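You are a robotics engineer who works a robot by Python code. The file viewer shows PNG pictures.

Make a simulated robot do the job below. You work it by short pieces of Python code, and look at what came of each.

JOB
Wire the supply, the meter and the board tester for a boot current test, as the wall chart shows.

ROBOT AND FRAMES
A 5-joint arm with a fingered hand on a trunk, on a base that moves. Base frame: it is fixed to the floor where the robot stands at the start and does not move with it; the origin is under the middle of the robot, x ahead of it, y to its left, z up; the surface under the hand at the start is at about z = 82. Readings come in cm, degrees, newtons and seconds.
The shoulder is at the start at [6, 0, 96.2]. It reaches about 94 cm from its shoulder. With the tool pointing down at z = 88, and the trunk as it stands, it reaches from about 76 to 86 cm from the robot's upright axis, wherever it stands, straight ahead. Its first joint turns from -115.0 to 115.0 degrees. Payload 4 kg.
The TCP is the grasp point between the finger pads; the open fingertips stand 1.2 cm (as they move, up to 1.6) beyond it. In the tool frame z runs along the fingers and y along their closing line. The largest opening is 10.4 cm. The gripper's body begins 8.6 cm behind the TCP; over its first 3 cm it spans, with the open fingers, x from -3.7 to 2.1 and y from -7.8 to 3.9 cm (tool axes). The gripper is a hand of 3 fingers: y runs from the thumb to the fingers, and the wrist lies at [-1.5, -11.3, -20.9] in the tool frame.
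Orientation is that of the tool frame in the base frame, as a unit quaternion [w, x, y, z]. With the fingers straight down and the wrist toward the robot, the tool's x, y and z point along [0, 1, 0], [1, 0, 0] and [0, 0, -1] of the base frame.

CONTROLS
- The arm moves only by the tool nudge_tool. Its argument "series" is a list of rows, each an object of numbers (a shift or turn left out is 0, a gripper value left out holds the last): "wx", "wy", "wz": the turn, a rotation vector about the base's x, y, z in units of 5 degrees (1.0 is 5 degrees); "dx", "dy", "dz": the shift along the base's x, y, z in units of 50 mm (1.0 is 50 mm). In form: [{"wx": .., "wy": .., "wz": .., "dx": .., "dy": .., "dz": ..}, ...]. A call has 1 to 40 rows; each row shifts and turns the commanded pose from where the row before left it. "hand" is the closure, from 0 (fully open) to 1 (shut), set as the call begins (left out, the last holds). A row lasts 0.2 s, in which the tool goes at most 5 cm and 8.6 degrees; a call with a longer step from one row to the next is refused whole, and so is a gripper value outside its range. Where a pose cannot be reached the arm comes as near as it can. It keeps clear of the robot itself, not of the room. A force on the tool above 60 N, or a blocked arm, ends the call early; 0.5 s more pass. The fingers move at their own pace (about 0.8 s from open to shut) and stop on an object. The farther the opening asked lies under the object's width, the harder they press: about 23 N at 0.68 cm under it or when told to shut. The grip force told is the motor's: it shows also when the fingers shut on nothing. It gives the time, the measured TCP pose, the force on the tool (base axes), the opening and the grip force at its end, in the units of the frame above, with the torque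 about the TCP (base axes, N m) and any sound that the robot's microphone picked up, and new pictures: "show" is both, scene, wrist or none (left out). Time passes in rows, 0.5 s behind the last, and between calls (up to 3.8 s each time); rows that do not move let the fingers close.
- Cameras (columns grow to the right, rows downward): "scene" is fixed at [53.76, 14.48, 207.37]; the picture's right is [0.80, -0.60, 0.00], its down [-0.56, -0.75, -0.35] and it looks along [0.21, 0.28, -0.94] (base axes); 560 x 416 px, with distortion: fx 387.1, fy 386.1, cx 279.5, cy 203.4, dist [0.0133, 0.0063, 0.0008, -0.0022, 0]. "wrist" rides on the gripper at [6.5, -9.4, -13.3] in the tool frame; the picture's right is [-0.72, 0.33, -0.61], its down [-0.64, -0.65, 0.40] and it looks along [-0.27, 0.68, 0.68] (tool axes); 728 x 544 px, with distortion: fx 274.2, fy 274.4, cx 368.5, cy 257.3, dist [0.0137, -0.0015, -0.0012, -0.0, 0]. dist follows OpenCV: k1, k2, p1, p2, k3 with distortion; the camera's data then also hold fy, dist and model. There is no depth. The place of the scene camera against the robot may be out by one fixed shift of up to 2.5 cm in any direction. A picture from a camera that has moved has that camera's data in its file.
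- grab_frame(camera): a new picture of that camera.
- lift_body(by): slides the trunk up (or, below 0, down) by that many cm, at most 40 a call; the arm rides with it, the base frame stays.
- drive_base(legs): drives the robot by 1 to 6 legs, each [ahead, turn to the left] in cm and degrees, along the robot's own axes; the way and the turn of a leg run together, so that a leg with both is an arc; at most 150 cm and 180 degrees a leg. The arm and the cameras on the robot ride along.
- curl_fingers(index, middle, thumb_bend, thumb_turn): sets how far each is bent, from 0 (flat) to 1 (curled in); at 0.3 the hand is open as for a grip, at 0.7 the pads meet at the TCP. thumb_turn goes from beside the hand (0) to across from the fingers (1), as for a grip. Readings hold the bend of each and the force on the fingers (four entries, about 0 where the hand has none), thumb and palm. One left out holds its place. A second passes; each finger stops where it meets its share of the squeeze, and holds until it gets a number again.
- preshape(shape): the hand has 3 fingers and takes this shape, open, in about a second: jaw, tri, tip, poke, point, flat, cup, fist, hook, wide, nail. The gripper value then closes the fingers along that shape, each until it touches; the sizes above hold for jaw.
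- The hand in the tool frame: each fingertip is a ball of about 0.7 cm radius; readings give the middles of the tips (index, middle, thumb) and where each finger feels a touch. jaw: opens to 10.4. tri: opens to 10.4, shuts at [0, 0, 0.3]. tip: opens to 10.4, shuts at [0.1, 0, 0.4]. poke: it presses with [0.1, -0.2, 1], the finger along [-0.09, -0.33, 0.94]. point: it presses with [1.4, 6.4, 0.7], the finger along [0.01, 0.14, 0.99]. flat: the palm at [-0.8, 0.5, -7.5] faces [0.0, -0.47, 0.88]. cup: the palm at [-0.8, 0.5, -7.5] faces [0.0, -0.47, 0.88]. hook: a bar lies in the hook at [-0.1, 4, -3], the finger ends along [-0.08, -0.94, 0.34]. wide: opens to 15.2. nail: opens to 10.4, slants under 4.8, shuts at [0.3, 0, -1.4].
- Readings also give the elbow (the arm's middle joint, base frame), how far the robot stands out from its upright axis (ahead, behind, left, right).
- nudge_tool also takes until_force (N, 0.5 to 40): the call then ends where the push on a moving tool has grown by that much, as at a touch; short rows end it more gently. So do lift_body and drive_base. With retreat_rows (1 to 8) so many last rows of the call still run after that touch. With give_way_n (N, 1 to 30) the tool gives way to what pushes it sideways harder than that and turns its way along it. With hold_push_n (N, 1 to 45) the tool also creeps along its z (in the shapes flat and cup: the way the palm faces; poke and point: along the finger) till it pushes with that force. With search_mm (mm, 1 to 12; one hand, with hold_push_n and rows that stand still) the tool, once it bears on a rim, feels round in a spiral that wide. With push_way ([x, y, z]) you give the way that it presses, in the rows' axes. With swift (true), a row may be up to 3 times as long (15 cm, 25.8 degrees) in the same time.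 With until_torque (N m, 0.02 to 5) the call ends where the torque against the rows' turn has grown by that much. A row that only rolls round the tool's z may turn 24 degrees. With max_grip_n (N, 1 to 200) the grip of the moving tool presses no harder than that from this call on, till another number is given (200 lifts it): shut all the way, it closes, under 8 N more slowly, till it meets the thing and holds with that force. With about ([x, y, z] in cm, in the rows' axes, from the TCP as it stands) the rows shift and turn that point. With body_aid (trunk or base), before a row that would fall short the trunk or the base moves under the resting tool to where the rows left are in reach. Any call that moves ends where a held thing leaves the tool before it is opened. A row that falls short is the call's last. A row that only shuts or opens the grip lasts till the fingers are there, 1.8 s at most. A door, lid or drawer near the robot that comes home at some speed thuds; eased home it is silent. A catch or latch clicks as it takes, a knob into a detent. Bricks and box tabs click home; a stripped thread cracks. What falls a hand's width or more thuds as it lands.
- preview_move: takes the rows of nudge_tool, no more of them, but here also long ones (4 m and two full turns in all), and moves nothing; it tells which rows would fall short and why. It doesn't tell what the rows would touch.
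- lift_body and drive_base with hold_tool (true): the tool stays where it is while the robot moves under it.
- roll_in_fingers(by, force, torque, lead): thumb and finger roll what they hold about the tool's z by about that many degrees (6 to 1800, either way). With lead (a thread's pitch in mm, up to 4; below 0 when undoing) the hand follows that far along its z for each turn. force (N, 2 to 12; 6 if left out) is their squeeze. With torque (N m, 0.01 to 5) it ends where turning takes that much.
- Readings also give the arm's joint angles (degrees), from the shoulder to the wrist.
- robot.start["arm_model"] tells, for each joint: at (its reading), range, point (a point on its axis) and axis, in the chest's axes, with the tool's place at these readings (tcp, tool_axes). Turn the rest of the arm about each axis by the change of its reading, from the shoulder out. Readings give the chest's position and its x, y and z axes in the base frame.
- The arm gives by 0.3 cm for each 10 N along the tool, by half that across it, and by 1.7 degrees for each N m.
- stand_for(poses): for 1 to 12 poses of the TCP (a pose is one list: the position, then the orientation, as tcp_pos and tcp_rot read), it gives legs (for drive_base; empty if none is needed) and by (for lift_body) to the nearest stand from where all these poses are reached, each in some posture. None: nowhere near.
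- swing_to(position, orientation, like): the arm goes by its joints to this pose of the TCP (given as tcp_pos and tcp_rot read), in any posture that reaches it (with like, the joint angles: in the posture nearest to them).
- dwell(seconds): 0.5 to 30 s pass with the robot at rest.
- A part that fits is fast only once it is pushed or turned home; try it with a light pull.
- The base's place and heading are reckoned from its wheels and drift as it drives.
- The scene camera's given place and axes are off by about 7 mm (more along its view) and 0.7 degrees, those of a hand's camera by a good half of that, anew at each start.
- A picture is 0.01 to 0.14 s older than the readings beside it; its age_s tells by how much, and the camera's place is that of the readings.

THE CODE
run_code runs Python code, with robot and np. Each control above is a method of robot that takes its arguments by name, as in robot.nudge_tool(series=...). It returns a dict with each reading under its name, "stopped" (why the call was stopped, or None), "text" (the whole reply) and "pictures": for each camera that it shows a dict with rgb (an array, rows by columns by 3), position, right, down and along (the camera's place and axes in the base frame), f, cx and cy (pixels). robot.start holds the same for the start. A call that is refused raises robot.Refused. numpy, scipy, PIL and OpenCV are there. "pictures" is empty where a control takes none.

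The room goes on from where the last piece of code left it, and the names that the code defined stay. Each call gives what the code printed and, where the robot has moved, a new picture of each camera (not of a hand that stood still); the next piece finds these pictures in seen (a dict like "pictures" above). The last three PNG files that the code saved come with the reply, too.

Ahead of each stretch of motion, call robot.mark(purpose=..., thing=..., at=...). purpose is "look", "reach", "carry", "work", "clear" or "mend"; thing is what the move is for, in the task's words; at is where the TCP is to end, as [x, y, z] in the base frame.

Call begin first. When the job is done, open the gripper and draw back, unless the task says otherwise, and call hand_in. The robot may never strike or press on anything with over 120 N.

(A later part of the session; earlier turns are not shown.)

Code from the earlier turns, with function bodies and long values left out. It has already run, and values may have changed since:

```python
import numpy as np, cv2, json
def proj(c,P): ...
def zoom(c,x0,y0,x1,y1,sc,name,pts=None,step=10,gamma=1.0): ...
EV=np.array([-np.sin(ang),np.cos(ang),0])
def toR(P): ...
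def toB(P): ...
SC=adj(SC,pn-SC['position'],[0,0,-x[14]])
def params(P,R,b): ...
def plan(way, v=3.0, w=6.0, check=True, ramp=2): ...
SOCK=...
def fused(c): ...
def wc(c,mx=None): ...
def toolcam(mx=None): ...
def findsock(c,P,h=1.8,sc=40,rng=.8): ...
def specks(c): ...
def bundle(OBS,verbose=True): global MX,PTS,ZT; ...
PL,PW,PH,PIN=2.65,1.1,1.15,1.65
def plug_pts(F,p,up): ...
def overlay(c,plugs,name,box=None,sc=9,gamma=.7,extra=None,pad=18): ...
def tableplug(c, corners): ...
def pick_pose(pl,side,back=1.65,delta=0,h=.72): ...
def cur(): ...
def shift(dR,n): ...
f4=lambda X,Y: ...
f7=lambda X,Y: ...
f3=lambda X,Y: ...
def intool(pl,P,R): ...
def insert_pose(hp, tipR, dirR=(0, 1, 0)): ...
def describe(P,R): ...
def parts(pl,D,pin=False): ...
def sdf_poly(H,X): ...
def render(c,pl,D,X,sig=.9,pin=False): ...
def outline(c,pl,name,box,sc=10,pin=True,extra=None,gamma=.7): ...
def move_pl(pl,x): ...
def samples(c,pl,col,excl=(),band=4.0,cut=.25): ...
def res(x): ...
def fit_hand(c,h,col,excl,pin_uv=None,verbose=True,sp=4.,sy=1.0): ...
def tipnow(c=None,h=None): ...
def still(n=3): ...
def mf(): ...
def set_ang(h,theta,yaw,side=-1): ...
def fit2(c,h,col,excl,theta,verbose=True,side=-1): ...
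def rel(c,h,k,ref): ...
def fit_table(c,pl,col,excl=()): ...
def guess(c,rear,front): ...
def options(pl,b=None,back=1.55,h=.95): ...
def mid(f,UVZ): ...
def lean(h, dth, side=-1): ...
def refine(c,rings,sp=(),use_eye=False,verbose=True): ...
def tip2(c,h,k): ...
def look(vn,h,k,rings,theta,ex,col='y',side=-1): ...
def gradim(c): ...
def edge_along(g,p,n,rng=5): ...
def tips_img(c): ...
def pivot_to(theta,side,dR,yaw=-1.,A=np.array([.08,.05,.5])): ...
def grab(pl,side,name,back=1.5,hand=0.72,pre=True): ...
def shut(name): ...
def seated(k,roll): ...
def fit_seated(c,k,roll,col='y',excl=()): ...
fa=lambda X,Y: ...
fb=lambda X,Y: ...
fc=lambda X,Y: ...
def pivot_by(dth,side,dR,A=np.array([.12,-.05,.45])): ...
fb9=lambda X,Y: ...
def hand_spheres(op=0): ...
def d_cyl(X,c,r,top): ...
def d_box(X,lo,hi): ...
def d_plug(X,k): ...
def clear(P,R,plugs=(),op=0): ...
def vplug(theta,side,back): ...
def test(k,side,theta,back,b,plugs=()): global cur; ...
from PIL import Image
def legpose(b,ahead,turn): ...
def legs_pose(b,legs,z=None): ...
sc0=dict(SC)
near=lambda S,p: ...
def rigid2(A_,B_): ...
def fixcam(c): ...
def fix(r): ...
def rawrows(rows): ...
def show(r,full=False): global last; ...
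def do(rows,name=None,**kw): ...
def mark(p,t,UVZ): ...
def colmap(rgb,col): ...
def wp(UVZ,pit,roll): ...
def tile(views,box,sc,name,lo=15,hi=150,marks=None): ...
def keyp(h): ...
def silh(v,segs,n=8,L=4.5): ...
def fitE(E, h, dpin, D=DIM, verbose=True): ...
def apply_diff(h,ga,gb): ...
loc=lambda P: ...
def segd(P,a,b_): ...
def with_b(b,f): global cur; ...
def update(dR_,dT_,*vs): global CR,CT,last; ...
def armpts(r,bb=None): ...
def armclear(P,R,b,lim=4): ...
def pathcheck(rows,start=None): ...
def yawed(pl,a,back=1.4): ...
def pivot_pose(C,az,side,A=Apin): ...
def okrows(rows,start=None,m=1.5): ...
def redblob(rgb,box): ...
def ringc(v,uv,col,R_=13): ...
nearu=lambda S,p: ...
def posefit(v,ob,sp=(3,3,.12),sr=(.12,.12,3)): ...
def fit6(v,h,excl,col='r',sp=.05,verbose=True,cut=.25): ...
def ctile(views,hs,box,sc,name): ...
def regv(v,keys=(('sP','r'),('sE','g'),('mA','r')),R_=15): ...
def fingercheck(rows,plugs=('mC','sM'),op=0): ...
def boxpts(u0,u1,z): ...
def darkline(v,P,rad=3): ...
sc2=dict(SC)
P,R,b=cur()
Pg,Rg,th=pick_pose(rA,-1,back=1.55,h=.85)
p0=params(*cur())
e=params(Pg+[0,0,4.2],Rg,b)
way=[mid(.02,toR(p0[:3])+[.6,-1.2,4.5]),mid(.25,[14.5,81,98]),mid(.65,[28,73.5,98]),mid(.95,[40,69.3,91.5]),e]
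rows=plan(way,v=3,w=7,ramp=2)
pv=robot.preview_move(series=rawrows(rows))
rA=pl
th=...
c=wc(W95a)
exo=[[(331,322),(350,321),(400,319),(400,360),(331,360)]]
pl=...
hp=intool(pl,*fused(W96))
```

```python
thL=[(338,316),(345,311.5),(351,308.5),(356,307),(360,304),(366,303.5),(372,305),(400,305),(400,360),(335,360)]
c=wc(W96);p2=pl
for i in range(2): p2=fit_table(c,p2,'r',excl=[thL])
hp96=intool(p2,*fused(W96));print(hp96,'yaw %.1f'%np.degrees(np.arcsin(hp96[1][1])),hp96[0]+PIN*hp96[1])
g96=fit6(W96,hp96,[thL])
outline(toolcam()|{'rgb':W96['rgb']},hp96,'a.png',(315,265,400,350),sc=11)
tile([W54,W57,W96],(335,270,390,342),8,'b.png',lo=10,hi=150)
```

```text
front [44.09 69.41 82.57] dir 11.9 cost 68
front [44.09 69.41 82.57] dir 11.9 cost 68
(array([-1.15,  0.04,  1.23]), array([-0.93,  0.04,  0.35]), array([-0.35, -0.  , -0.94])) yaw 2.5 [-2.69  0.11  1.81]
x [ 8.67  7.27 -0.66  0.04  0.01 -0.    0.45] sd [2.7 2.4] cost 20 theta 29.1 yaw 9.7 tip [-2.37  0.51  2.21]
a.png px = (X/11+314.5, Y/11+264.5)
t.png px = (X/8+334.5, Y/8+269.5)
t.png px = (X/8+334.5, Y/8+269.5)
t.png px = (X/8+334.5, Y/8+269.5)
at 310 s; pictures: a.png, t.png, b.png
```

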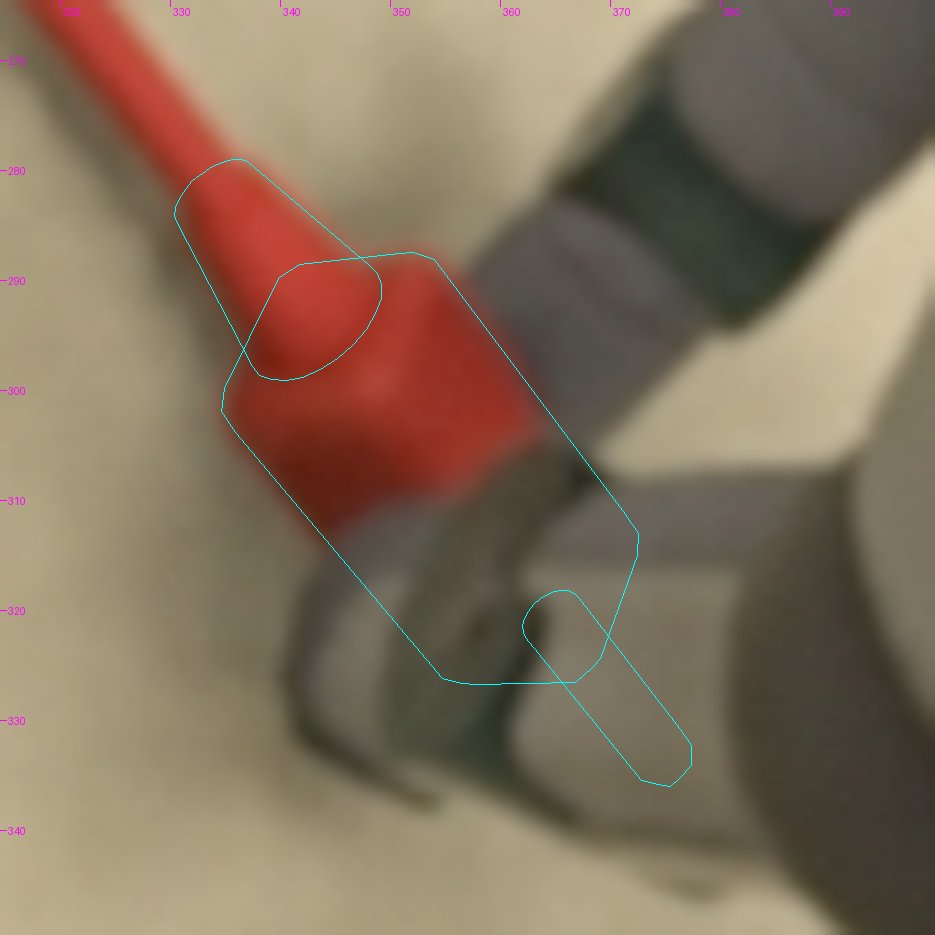

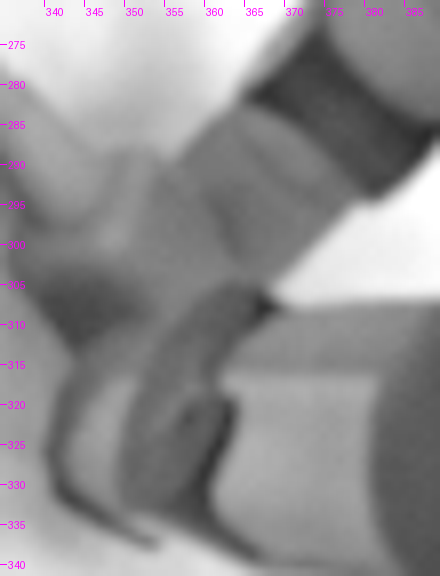

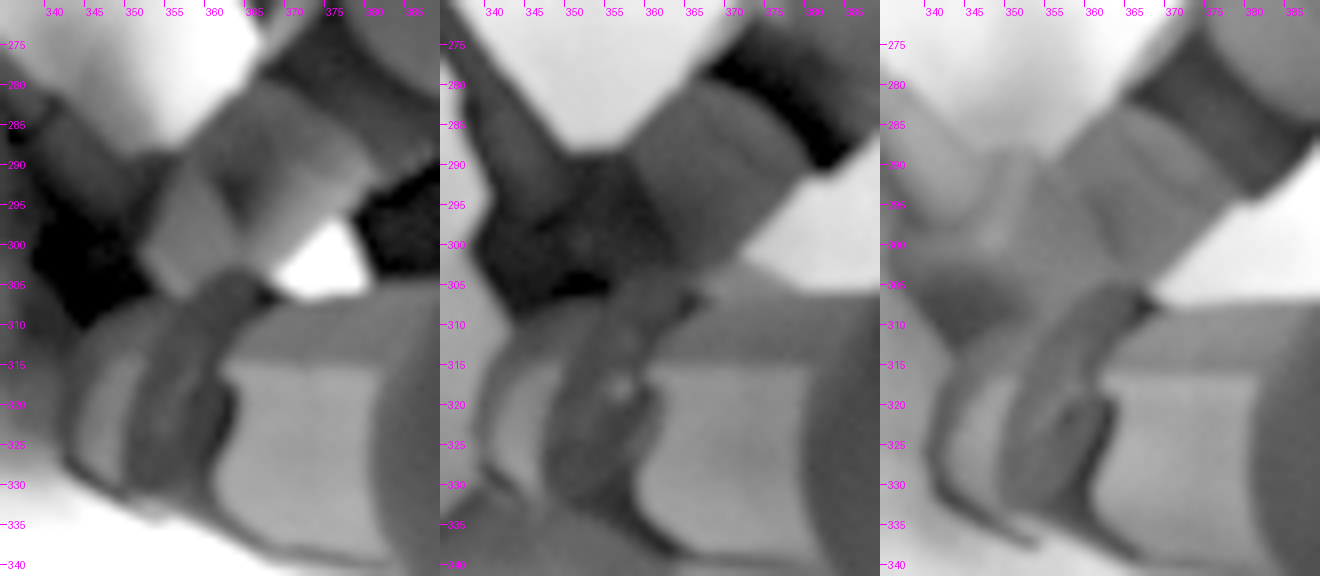

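```python
hp=hp96;b=cur()[2];p0=params(*cur())
Ph,Rh=insert_pose(hp,SOCK['mA']+[0,-1.2,3.2]);describe(Ph,Rh);e=params(Ph,Rh,b)
way=[mid(0,toR(p0[:3])+[0,0,1.6]),mid(.12,[40,70,90]),mid(.5,[29,73.5,97]),mid(.88,[16.5,79.5,98]),mid(1,[12.8,84.3,94]),e]
rows=plan(way,v=2.0,w=4.5,ramp=3);fingercheck(rows,('mC','sP'));pathcheck(rows)
pv=robot.preview_move(series=rawrows(rows));print(pv['text'][:200])
if okrows(rows) and pv['text'].startswith('every'):
    mark('carry','second plug of the red lead to meter AMPS',toR(insert_pose(hp,SOCK['mA']+[0,-.5,0])[0]))
    do(rows+still(1),'W97')
    outline(toolcam()|{'rgb':W97['rgb']},hp,'a.png',(315,265,400,350),sc=11)
    c=wc(W97);zoom(c,220,220,460,460,4,'b.png',pts=proj(c,[toB(SOCK[k]) for k in SOCK]),gamma=.7,step=20)
```

```text
tcp [12.58 85.72 89.96] y dip 31.7 q [-70.72  60.78   0.    80.72   0.    19.43 -80.61] D 57.7 cam [ 15.    74.67 103.32]
rows 28 qmin [-71.    34.72   0.    80.73   0.   -45.62 -80.61  36.12] qmax [-35.9   60.78   0.   130.01   0.    20.21 -32.07  57.72]
fingers {'table': (0.73, 't', 0)}
clear {'hand-meter': (1.8, 27), 'hand-supply': (3.0, 27), 'hand-eye': (3.1, 27)}
every row is in reach
fingertips at the last pose, as now bent (base frame): [[52.3, 69.2, 89.0], [49.5, 69.0, 94.7], [53.7, 68.3, 90.2]]
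t 315.6 tcpR [12.56 85.75 89.85] F_R [ 0.06  0.72 -0.5 ] T [ 0.01 -0.01 -0.01] w 0.41 grip 10.0 stopped None
  q [-70.6, 60.8, 0.0, 81.3, 0.0, 18.5, -81.1] chest z 125.02 ff [11.4, 0.0, 0.0, 0.1, 11.4, 0.0] tips [[0.14, 0.89, 0.53], [-0.75, -0.18, -5.94], [0.0, -1.17, 0.31]]
   touch [[0.14, 0.48, 0.37], None, [0.07, -0.72, 0.28]]
a.png px = (X/11+314.5, Y/11+264.5)
b.png px = (X/4+219.5, Y/4+219.5)
at 316 s; pictures: scene, wrist, a.png, b.png
```

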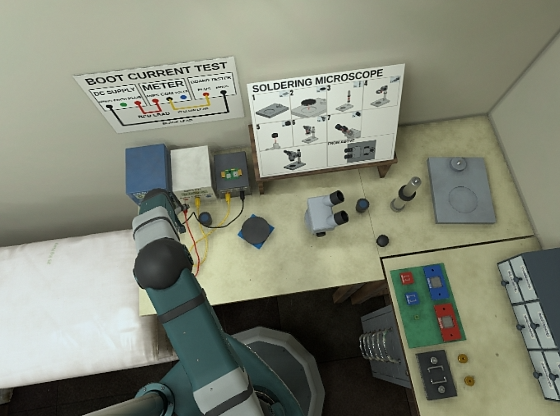

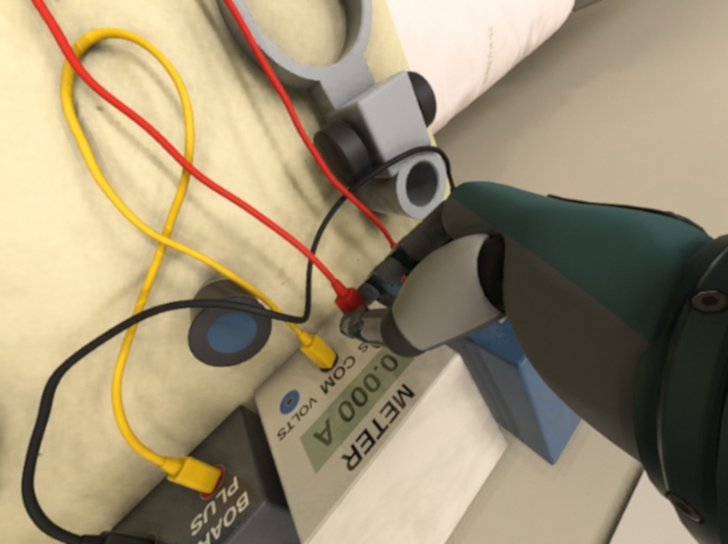

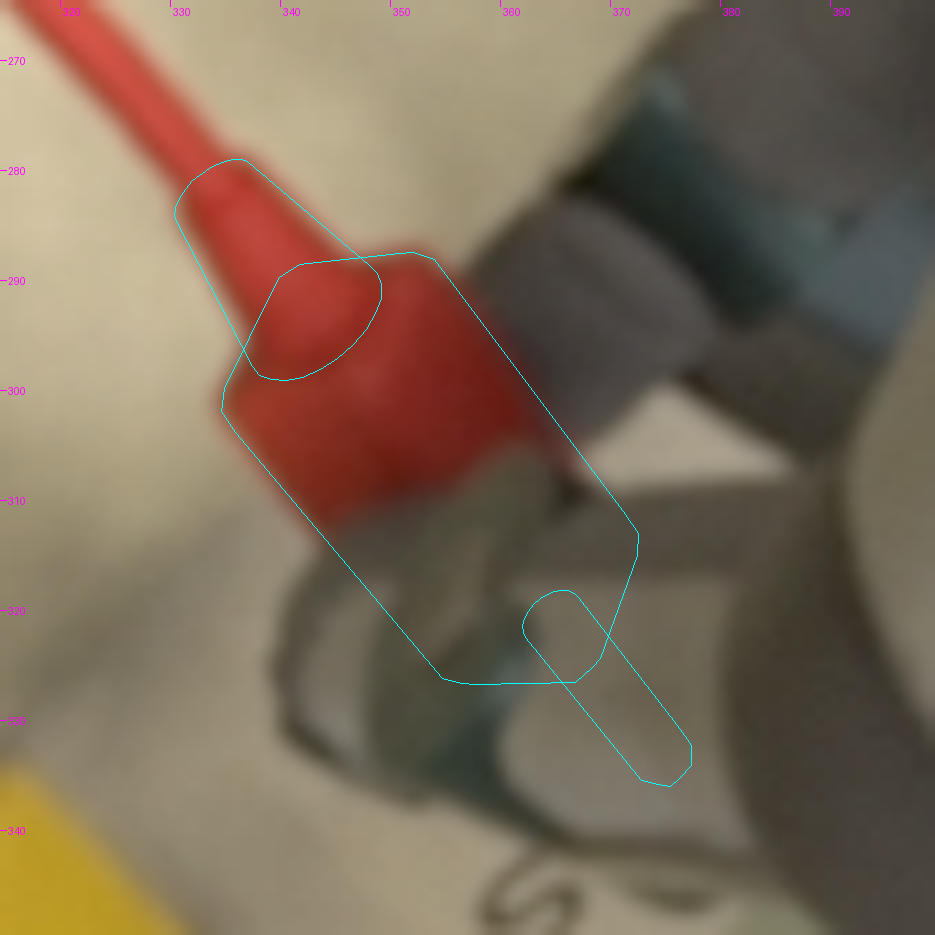

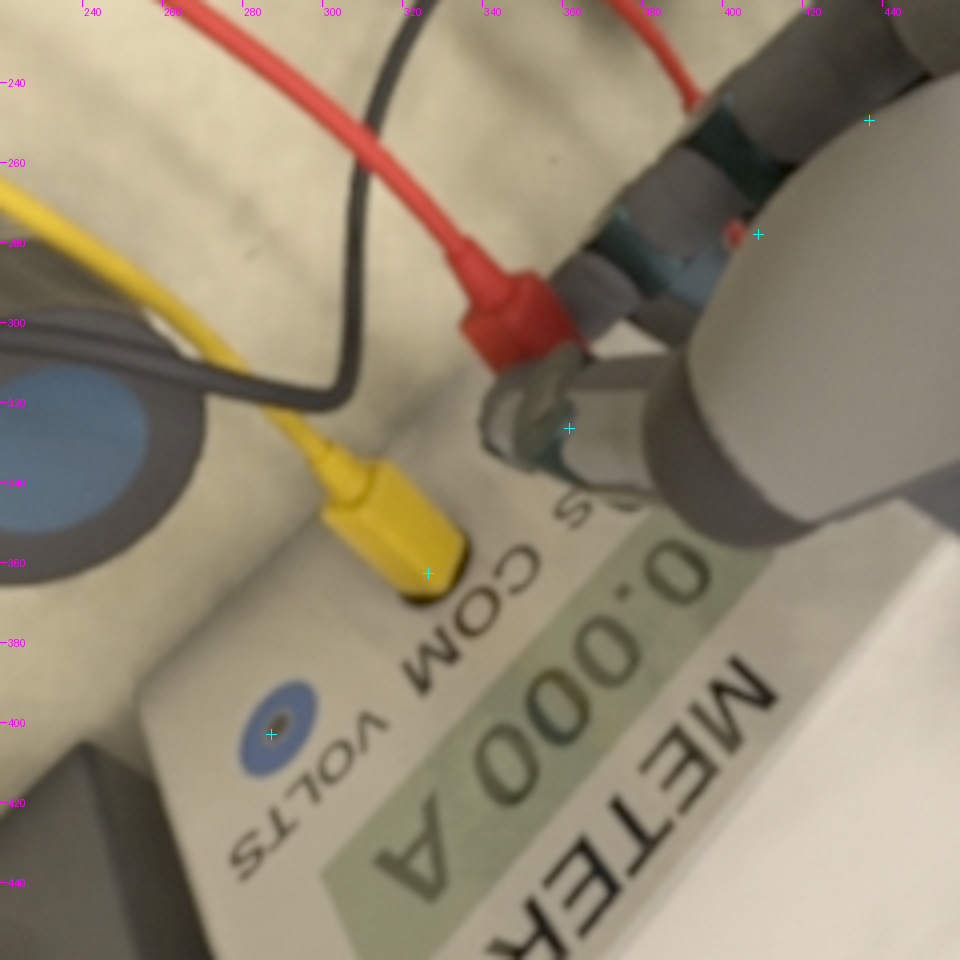

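```python
def regm(v,sp=('k8','k9','k1')):
    v.pop('pose',None);c=wc(v);uv,im,bs=findsock(c,SOCK['mV'],rng=.5);ob=[(SOCK['mV'],uv)]
    pl,x=fit_seated(c,'mC',-30);ob.append((SOCK['mC']+[0,-1.4,0],proj(c,pl[0]-1.37*EV)[0]))
    S=specks(v)
    for k in sp:
        uv,Q=min(S,key=lambda t:np.hypot(*(t[1][:2]-PTS[k][:2])))
        if np.hypot(*(Q[:2]-PTS[k][:2]))<.4: ob.append((PTS[k],np.array(uv)));print(k,np.round(uv),Q[:2]-PTS[k][:2])
    x,v['pose']=posefit(v,ob,(.15,.15,.1),(.1,)*3)
regm(W97);tip2(W97,hp,'mA');off=toR(W97['pose'][0]-cur()[0]);print(off)
P,R=insert_pose(hp,SOCK['mA']+[0,-.45,0]-off);describe(P,R);print(clear(P,R,('mC','sP')))
Pm,Rm=insert_pose(hp,SOCK['mA']+[0,-.65,1.2]-off)
rows=plan([params(Pm,Rm,b),params(P,R,b)],v=.8,w=3,ramp=2)
if okrows(rows): do(rows+still(2),'W98')
regm(W98);tip2(W98,hp,'mA')
outline(toolcam()|{'rgb':W98['rgb']},hp,'a.png',(315,265,400,365),sc=10)
tile([W96,W97,W98],(325,270,390,345),7.5,'b.png',lo=10,hi=150)
```

```text
mC offset U,V,roll [ -0.18  -0.02 -11.42] cost 66
k1 [358. 260.] [-0.14 -0.04]
shift [ 0.16  0.02 -0.01] rot [ 0.    0.02 -0.01] res [ 0.  -0.2 -0.2  0.2  0.2  0. ]
   tip-socket [ 0.15 -1.24  2.98] axis [-0.01  1.    0.01]
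[ 0.15 -0.01 -0.08]
tcp [12.43 86.48 86.84] y dip 31.8 q [-70.62  65.86   0.    76.31   0.    18.77 -80.71] D 59.2 cam [ 14.84  75.43 100.2 ]
{'sP': (1.22, 'i')}
rows 6 qmin [-70.72  61.26   0.    76.32   0.    18.75 -80.97  57.76] qmax [-70.63  65.86   0.    80.62   0.    19.15 -80.66  59.19]
t 317.3 tcpR [12.19 86.52 86.76] F_R [ 0.25  0.37 -1.1 ] T [ 0.    0.   -0.03] w 0.41 grip 10.0 stopped None
  q [-70.6, 65.9, 0.0, 76.4, 0.0, 18.4, -80.6] chest z 125.02 ff [11.5, 0.1, 0.0, 0.0, 11.4, 0.0] tips [[0.14, 0.89, 0.53], [-0.75, -0.18, -5.94], [-0.03, -1.28, 0.27]]
   mean force [-0.04  0.16 -0.29]
   touch [[0.12, 0.51, 0.38], None, [-0.06, -0.63, 0.27]]
mC offset U,V,roll [-0.18 -0.03 -8.16] cost 87
shift [ 0.17  0.06 -0.03] rot [-0.    0.    0.01] res [ 0.1 -0.1 -0.2  0.1]
   tip-socket [-0.16 -0.37 -0.02] axis [0.   1.   0.01]
a.png px = (X/10+314.5, Y/10+264.5)
t.png px = (X/7.5+324.5, Y/7.5+269.5)
t.png px = (X/7.5+324.5, Y/7.5+269.5)
t.png px = (X/7.5+324.5, Y/7.5+269.5)
at 317 s; pictures: scene, wrist, a.png, t.png, b.png
```

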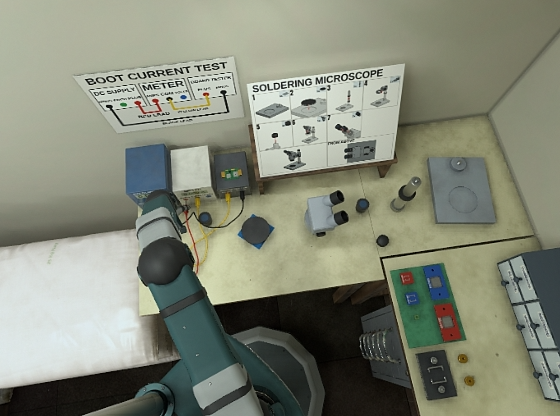

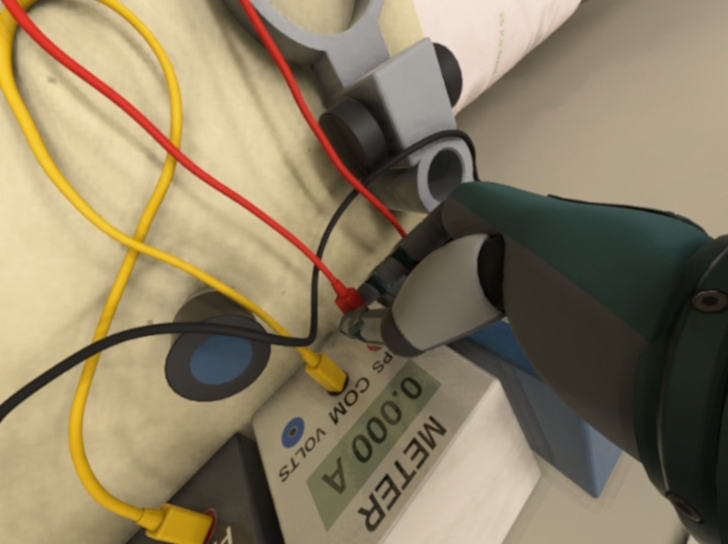

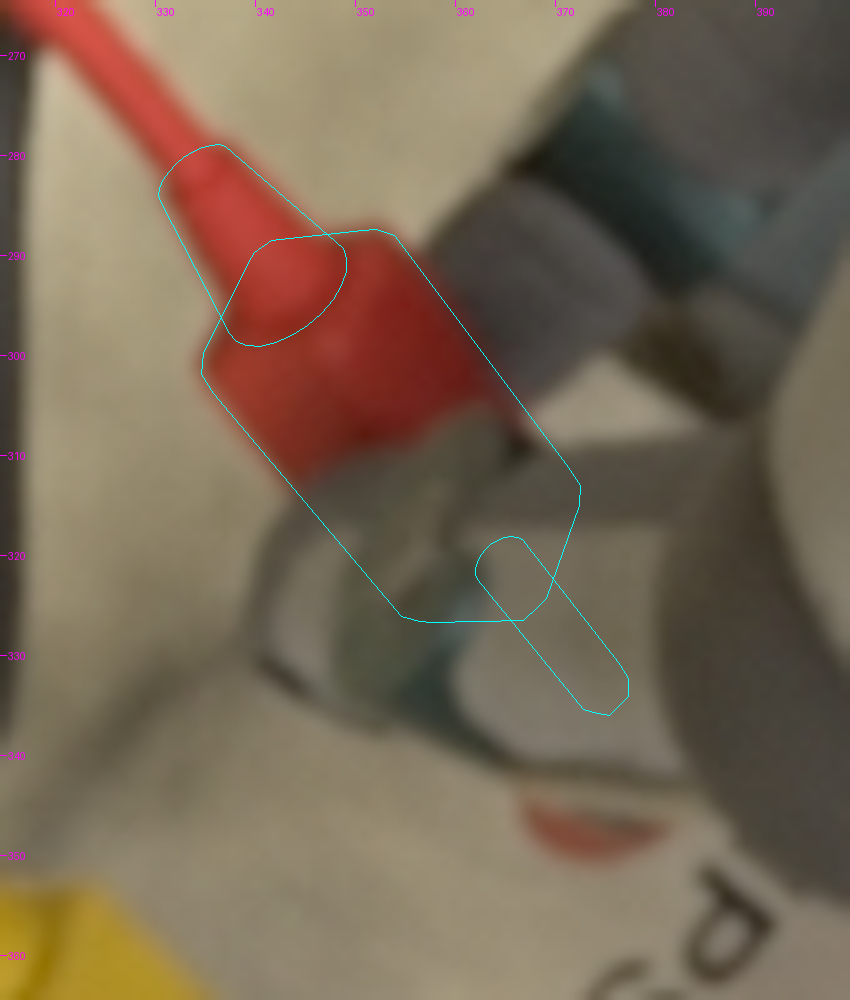

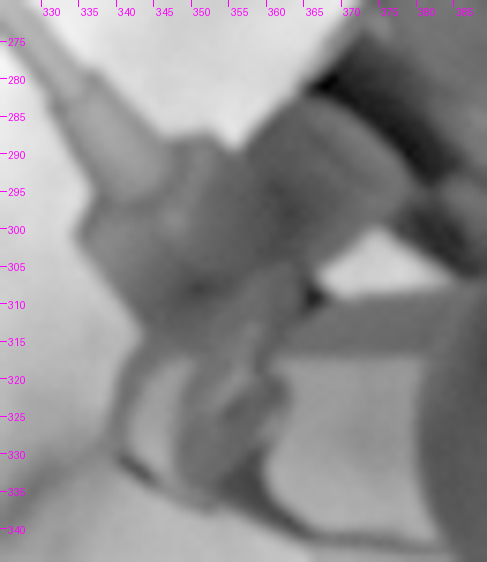

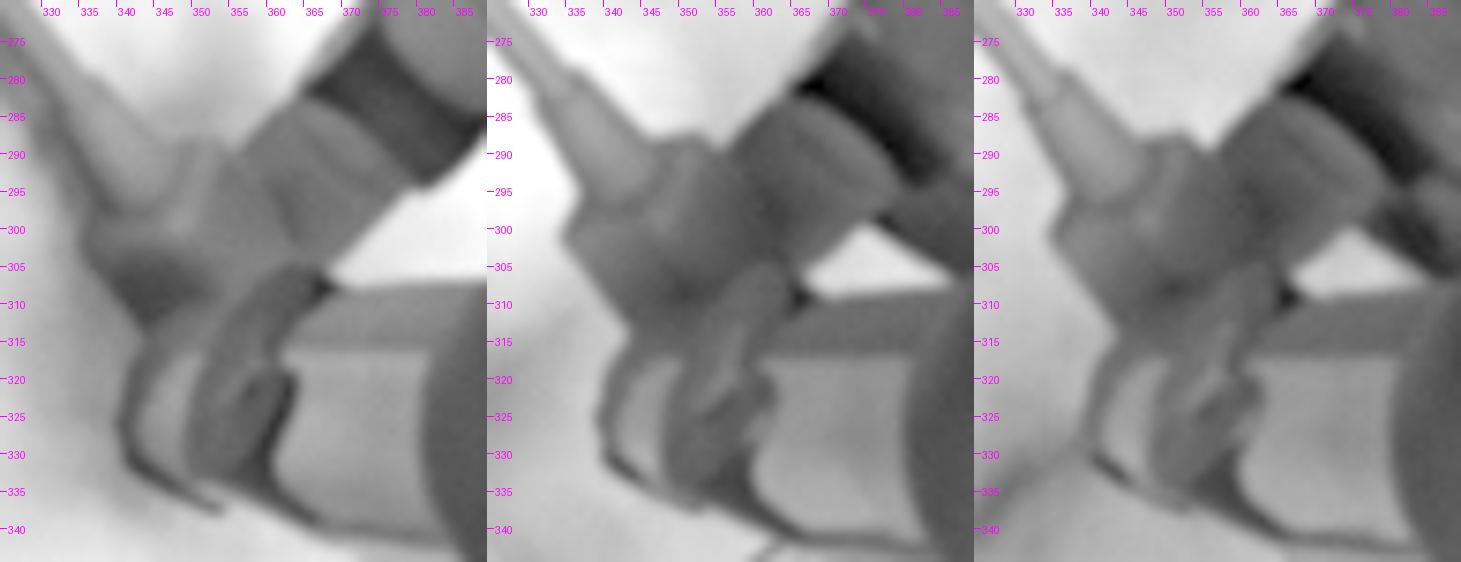

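```python
mark('work','second plug of the red lead into meter AMPS',toR(cur()[0])+[.13,2.0,0])
do(shift([.13,.08,-.01],1)+shift([0,.8,0],7)+still(1),'W99',until_force=2.5)
regm(W99);tip2(W99,hp,'mA')
outline(toolcam()|{'rgb':W99['rgb']},hp,'a.png',(315,265,400,365),sc=10)
```

```text
t 319.3 tcpR [12.3  87.35 86.92] F_R [-1.04 -1.83 -0.4 ] T [-0.03  0.06  0.01] w 0.42 grip 10.6 stopped None
  q [-70.3, 66.9, 0.0, 73.9, 0.0, 19.9, -80.9] chest z 125.02 ff [12.4, 0.0, 0.0, 0.0, 11.2, 0.0] tips [[0.14, 0.89, 0.53], [-0.75, -0.18, -5.94], [0.01, -1.22, 0.33]]
   touch [[0.1, 0.44, 0.39], None, [-0.03, -0.77, 0.31]]
mC offset U,V,roll [ -0.19   0.01 -11.49] cost 93
k8 [30. 56.] [-0.2  -0.07]
k1 [364. 255.] [-0.2   0.01]
shift [ 0.19  0.04 -0.08] rot [-0.    0.02  0.04] res [-0.  -0.2 -0.   0.3 -0.   0.1  0.1 -0.1]
   tip-socket [-0.08  0.48  0.07] axis [0. 1. 0.]
a.png px = (X/10+314.5, Y/10+264.5)
at 319 s; pictures: scene, wrist, a.png
```

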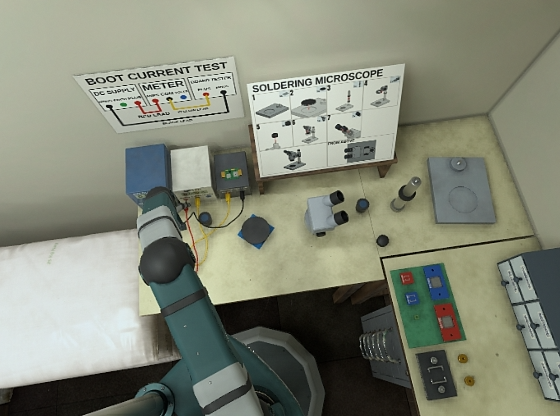

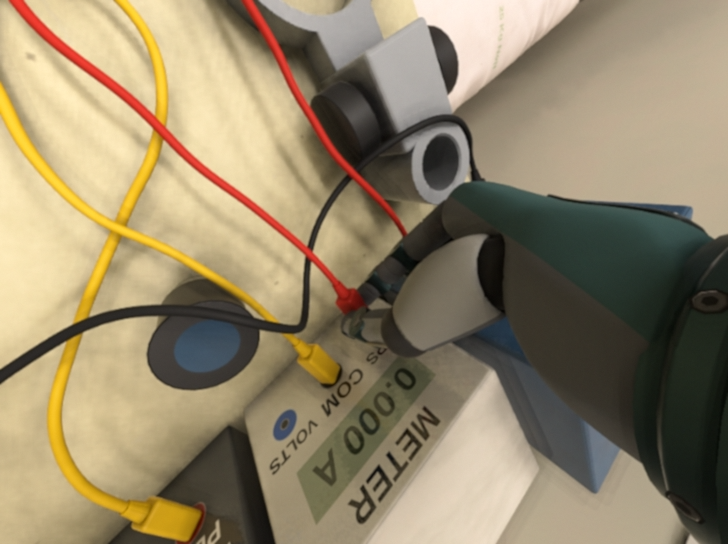

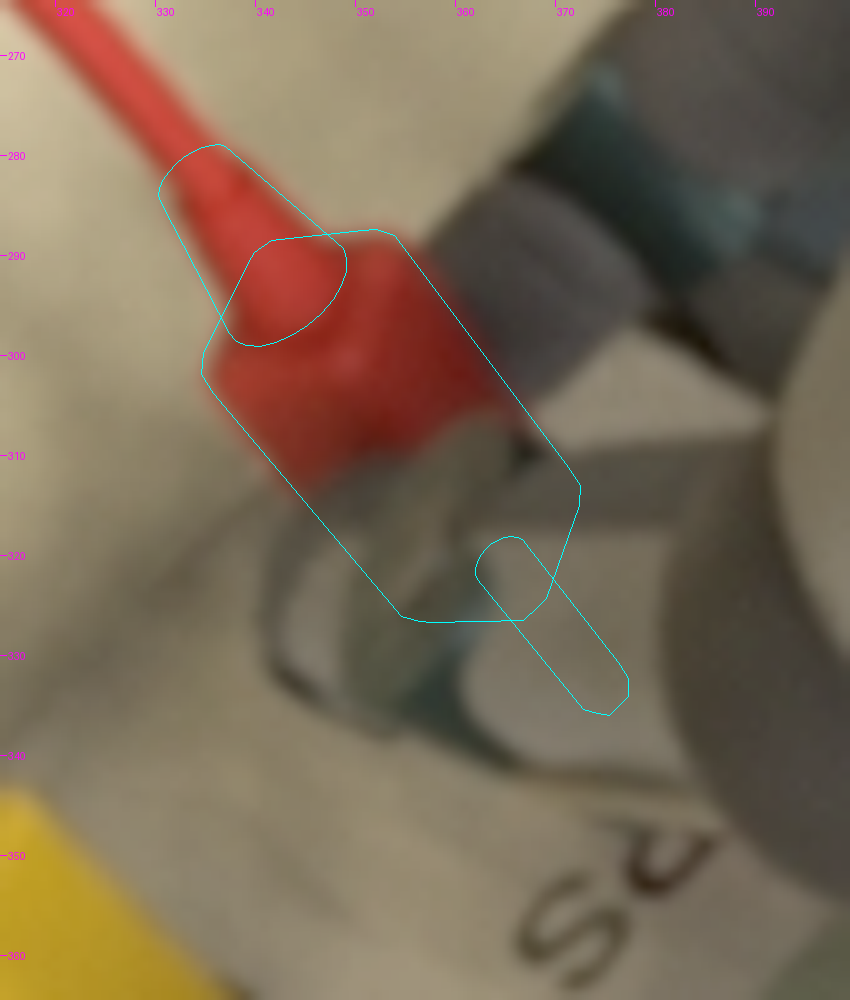

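```python
do(shift([.03,1.9,-.04],12)+still(2),'W100',until_force=14)
regm(W100);tip2(W100,hp,'mA')
```

```text
t 322.3 tcpR [12.3  88.8  86.84] F_R [ -4.12 -12.94  -1.8 ] T [-0.06  0.1  -0.01] w 0.27 grip 22.7 stopped None
  q [-69.8, 69.3, 0.0, 68.6, 0.0, 23.3, -81.3] chest z 125.02 ff [26.8, 0.0, 0.0, 0.0, 22.6, 0.0] tips [[0.17, 0.8, 0.52], [-0.75, -0.18, -5.94], [0.28, -1.17, 0.32]]
   mean force [ -3.87 -12.95  -1.56]
   touch [[0.25, 0.52, 0.41], None, [0.14, -0.77, 0.27]]
   heard snap
mC offset U,V,roll [ -0.15   0.03 -13.03] cost 105
shift [ 0.14  0.03 -0.08] rot [-0.    0.01  0.01] res [ 0.2 -0.2 -0.2  0.2]
   tip-socket [-0.07  1.94 -0.04] axis [ 0.  1. -0.]
at 322 s; pictures: scene, wrist
```

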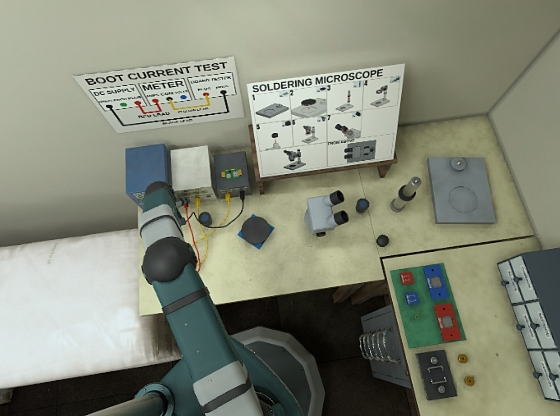

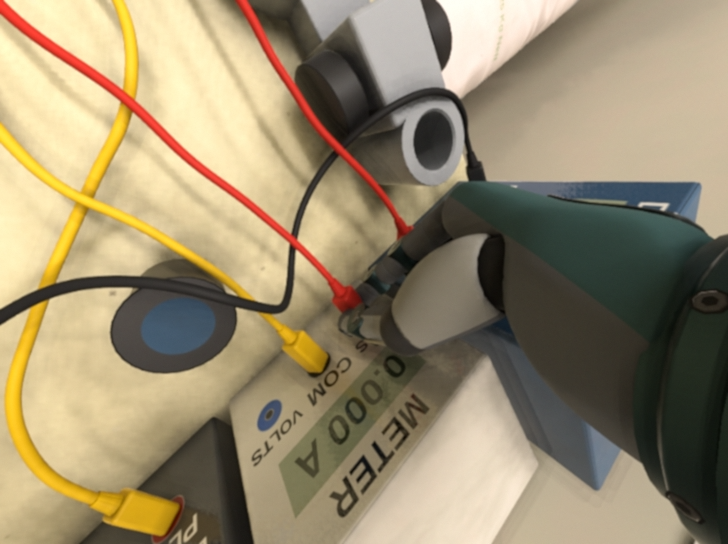

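```python
do(shift([-.06,-.95,0],5)+still(3),'W101')
regm(W101);tip2(W101,hp,'mA')
P,R=W101['pose']
for op in(0,.4,.6,.8): print(op,[clear(P-d*R[:,2],R,('mC','sP'),op=op) for d in(0,.7,1.5,2.2)])
```

```text
t 324.1 tcpR [12.47 88.53 86.77] F_R [0.1  2.69 0.4 ] T [0.03 0.   0.03] w 0.24 grip 23.0 stopped None
  q [-69.9, 68.6, 0.0, 70.4, 0.0, 21.7, -81.3] chest z 124.96 ff [22.5, 0.1, 0.0, 0.0, 21.9, 0.1] tips [[0.08, 0.92, 0.52], [-0.75, -0.18, -5.94], [-0.03, -1.05, 0.27]]
   mean force [-0.9   2.43 -0.39]
   touch [[0.1, 0.46, 0.31], None, [0.11, -0.63, 0.23]]
mC offset U,V,roll [ -0.18  -0.01 -13.13] cost 97
shift [ 0.17  0.06 -0.06] rot [-0.    0.01  0.01] res [ 0.1 -0.2 -0.2  0.2]
   tip-socket [ 0.01  1.67 -0.06] axis [0. 1. 0.]
0 [{'panel': (0.6, 'm'), 'sP': (0.57, 'i')}, {'panel': (0.85, 'm'), 'sP': (0.78, 'i')}, {'panel': (1.14, 'm'), 'sP': (1.1, 'i')}, {'panel': (1.39, 'm'), 'sP': (1.39, 'i')}]
0.4 [{'panel': (0.6, 'm'), 'mC': (1.5, 't'), 'sP': (0.35, 'i')}, {'panel': (0.85, 'm'), 'sP': (0.57, 'i')}, {'panel': (1.14, 'm'), 'sP': (0.87, 'i')}, {'panel': (1.39, 'm'), 'sP': (1.11, 'i')}]
0.6 [{'panel': (0.6, 'm'), 'mC': (1.38, 't'), 'sP': (0.24, 'i')}, {'panel': (0.85, 'm'), 'sP': (0.46, 'i')}, {'panel': (1.14, 'm'), 'sP': (0.73, 'i')}, {'panel': (1.39, 'm'), 'sP': (0.98, 'i')}]
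0.8 [{'panel': (0.6, 'm'), 'mC': (1.26, 't'), 'sP': (0.14, 'i')}, {'panel': (0.85, 'm'), 'sP': (0.34, 'i')}, {'panel': (1.14, 'm'), 'sP': (0.6, 'i')}, {'panel': (1.39, 'm'), 'sP': (0.83, 'i')}]
at 324 s; pictures: scene, wrist
```

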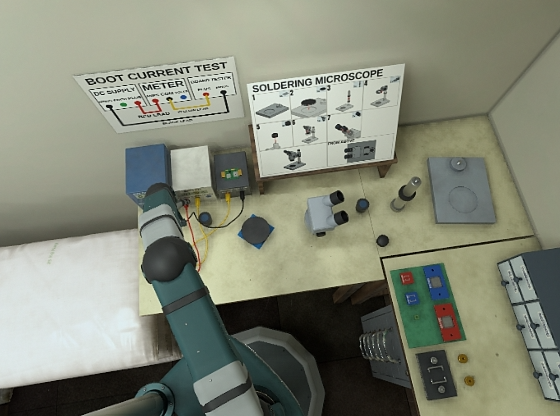

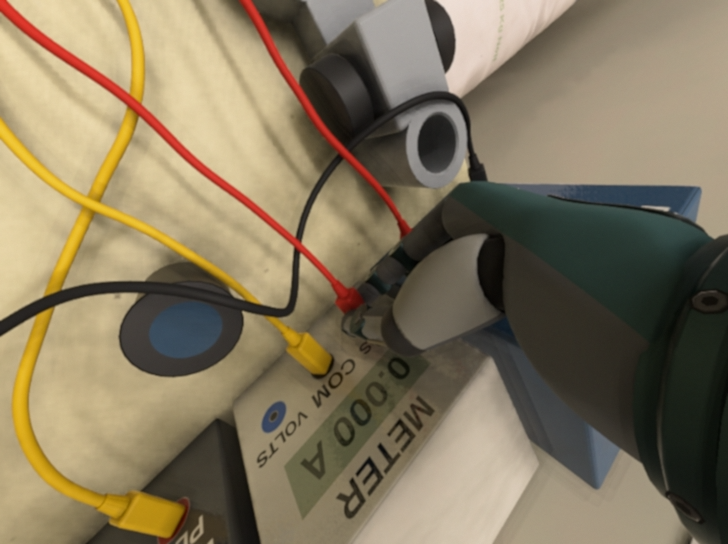

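```python
P,R,b=cur();mark('clear','second plug of the red lead',[22,68,108])
do(still(2)+shift(toR(-2.4*R[:,2]),3),hand=0.82)
p0=params(*cur());e=wp([15,76,102],158,-62)
rows=plan([mid(.05,toR(p0[:3])+[0,-1.5,4.5]),e],v=2.5,w=6,ramp=2);fingercheck(rows,('mC','sP','mA'),.5);pathcheck(rows)
if okrows(rows): do(rows,'W102')
zoom(W102,150,200,480,544,3.5,'a.png',step=20,gamma=.8)
```

```text
t 326.2 tcpR [11.13 87.53 88.56] F_R [-0.04 -0.14 -0.2 ] T [0.01 0.   0.02] w 1.73 grip 0.1 stopped None
  q [-71.1, 65.2, 0.0, 73.7, 0.0, 21.9, -80.2] chest z 124.96 ff [0.0, 0.0, 0.1, 0.1, 0.0, 0.0] tips [[0.0, 1.77, 0.33], [-0.91, -0.42, -4.68], [0.02, -1.64, 0.31]]
rows 10 qmin [-71.76  33.62   0.    74.77   0.    14.69 -80.12  46.09] qmax [-70.65  63.99   0.   109.67   0.    22.34 -62.01  59.69]
fingers {}
clear {'wrist-supply': (2.9, 0), 'hand-supply': (0.8, 0), 'hand-meter': (0.1, 0)}
t 328.7 tcpR [ 15.07  76.07 102.16] F_R [-0.45 -0.02 -0.5 ] T [ 0.01 -0.01 -0.02] w 1.73 grip 0.1 stopped None
  q [-70.7, 33.4, 0.0, 109.5, 0.0, 15.0, -61.7] chest z 125.02 ff [0.0, 0.0, 0.0, 0.0, 0.1, 0.0] tips [[0.0, 1.77, 0.33], [-0.91, -0.42, -4.68], [0.02, -1.64, 0.31]]
a.png px = (X/3.5+149.5, Y/3.5+199.5)
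at 329 s; pictures: scene, wrist, a.png
```

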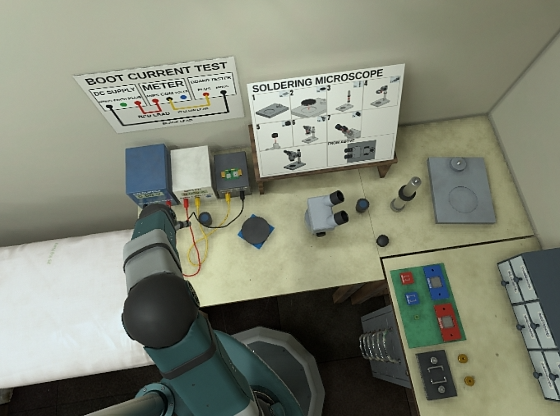

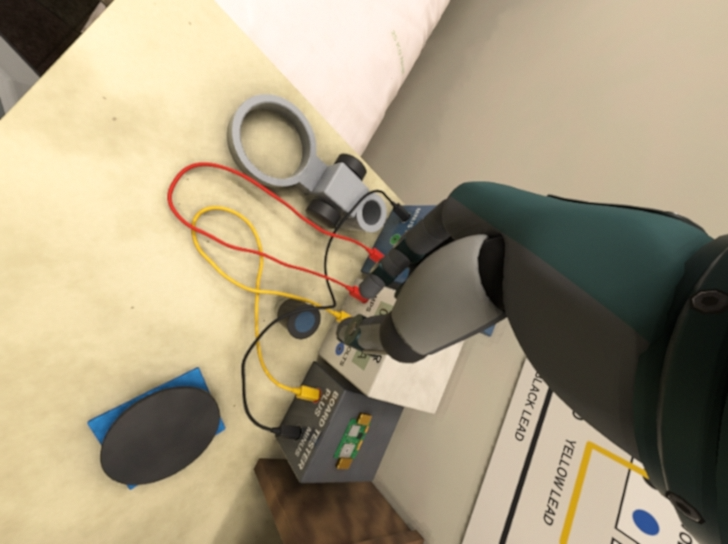

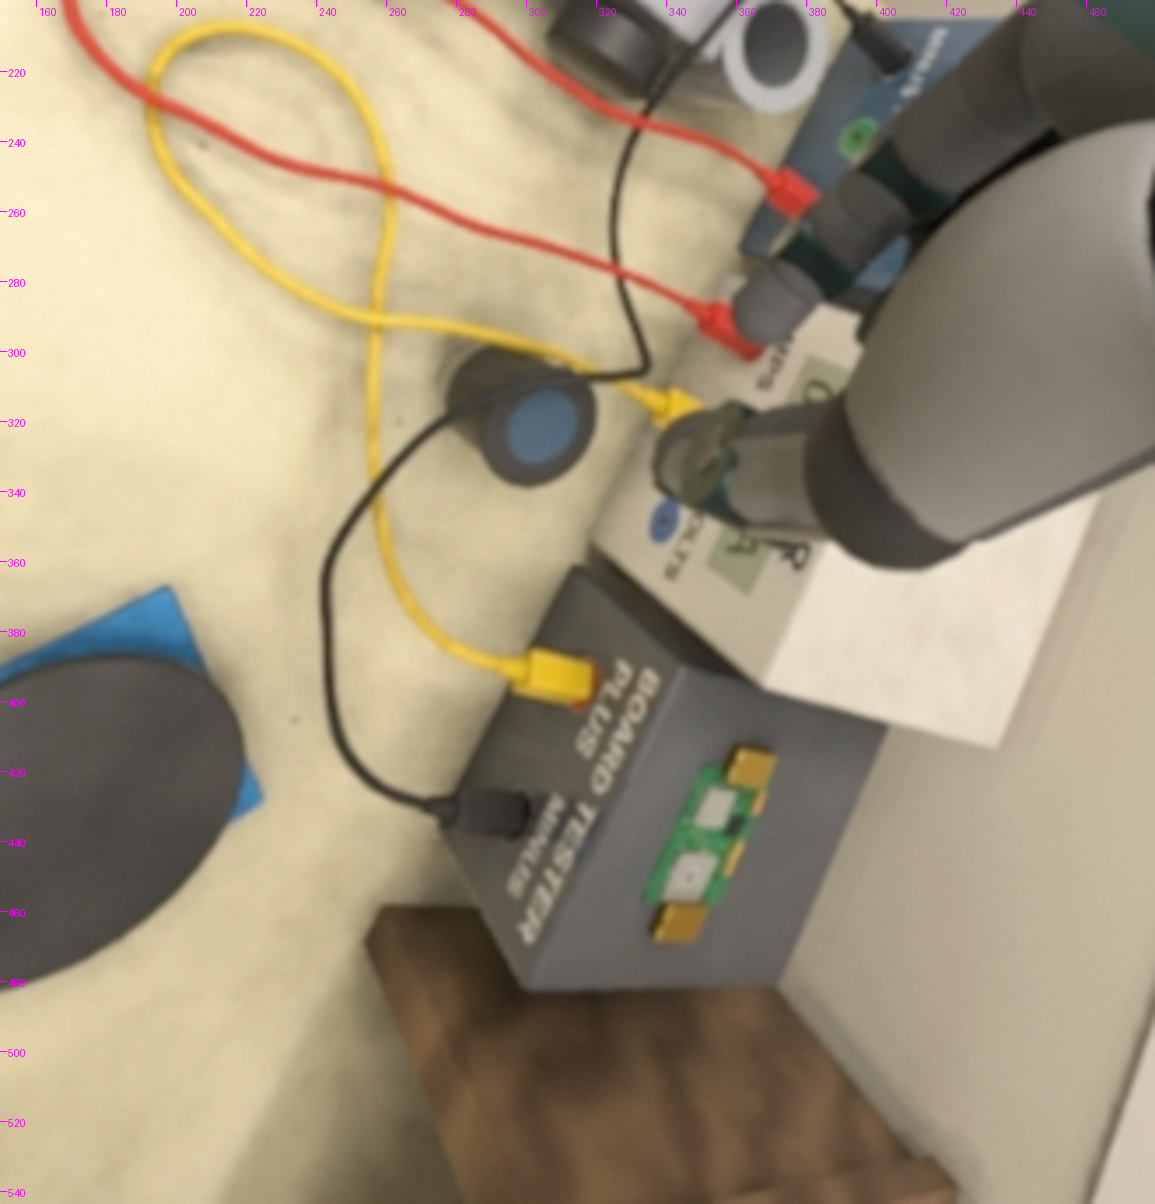

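```python
mark('clear','leads and instruments',[40,67,112])
rows=plan([wp([26,71,109],162,-35),wp([40,67,112],165,0)],v=3,w=7,ramp=2);pathcheck(rows)
pv=robot.preview_move(series=rawrows(rows));print(pv['text'][:100])
if okrows(rows) and pv['text'].startswith('every'): do(rows,'W103',hand=0.0)
sF=dict(SC);sF['rgb']=robot.grab_frame(camera='scene')['pictures']['scene']['rgb']
zoom(sF,120,140,280,300,7,'a.png',gamma=.85,pts=proj(SC,[toB(SOCK[k]+[0,-2.8,0]) for k in('sM','sP','mA','mC','tP','tM')]))
zoom(sF,65,50,255,140,7,'b.png')
A0=np.asarray(sc0['rgb']).astype(float);A1=np.asarray(sF['rgb']).astype(float)
Image.fromarray(np.vstack([A0[90:340,110:520],A1[90:340,110:520]]).astype('uint8')).resize((1025,1250),Image.LANCZOS).save('c.png')
```

```text
rows 16 qmin [-70.04  12.93   0.   110.32   0.    15.66 -60.26  40.97] qmax [-35.61  32.26   0.   120.45   0.    31.7   -0.01  45.8 ]
clear {}
every row is in reach
fingertips at the last pose, as now bent (base frame): [[68.6, 40.0, 110.8], [
t 332.2 tcpR [ 39.86  67.12 111.89] F_R [ 0.36 -0.03 -0.1 ] T [-0.    0.01  0.  ] w 9.9 grip 0.0 stopped None
  q [-35.6, 13.2, 0.0, 120.0, 0.0, 32.2, 0.2] chest z 125.02 ff [0.0, 0.0, 0.1, 0.0, 0.1, 0.0] tips [[0.06, 5.89, 0.29], [-0.91, -0.42, -4.68], [0.08, -6.06, 0.17]]
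a.png px = (X/7+119.5, Y/7+139.5)
b.png px = (X/7+64.5, Y/7+49.5)
at 332 s; pictures: scene, wrist, a.png, b.png, c.png
```

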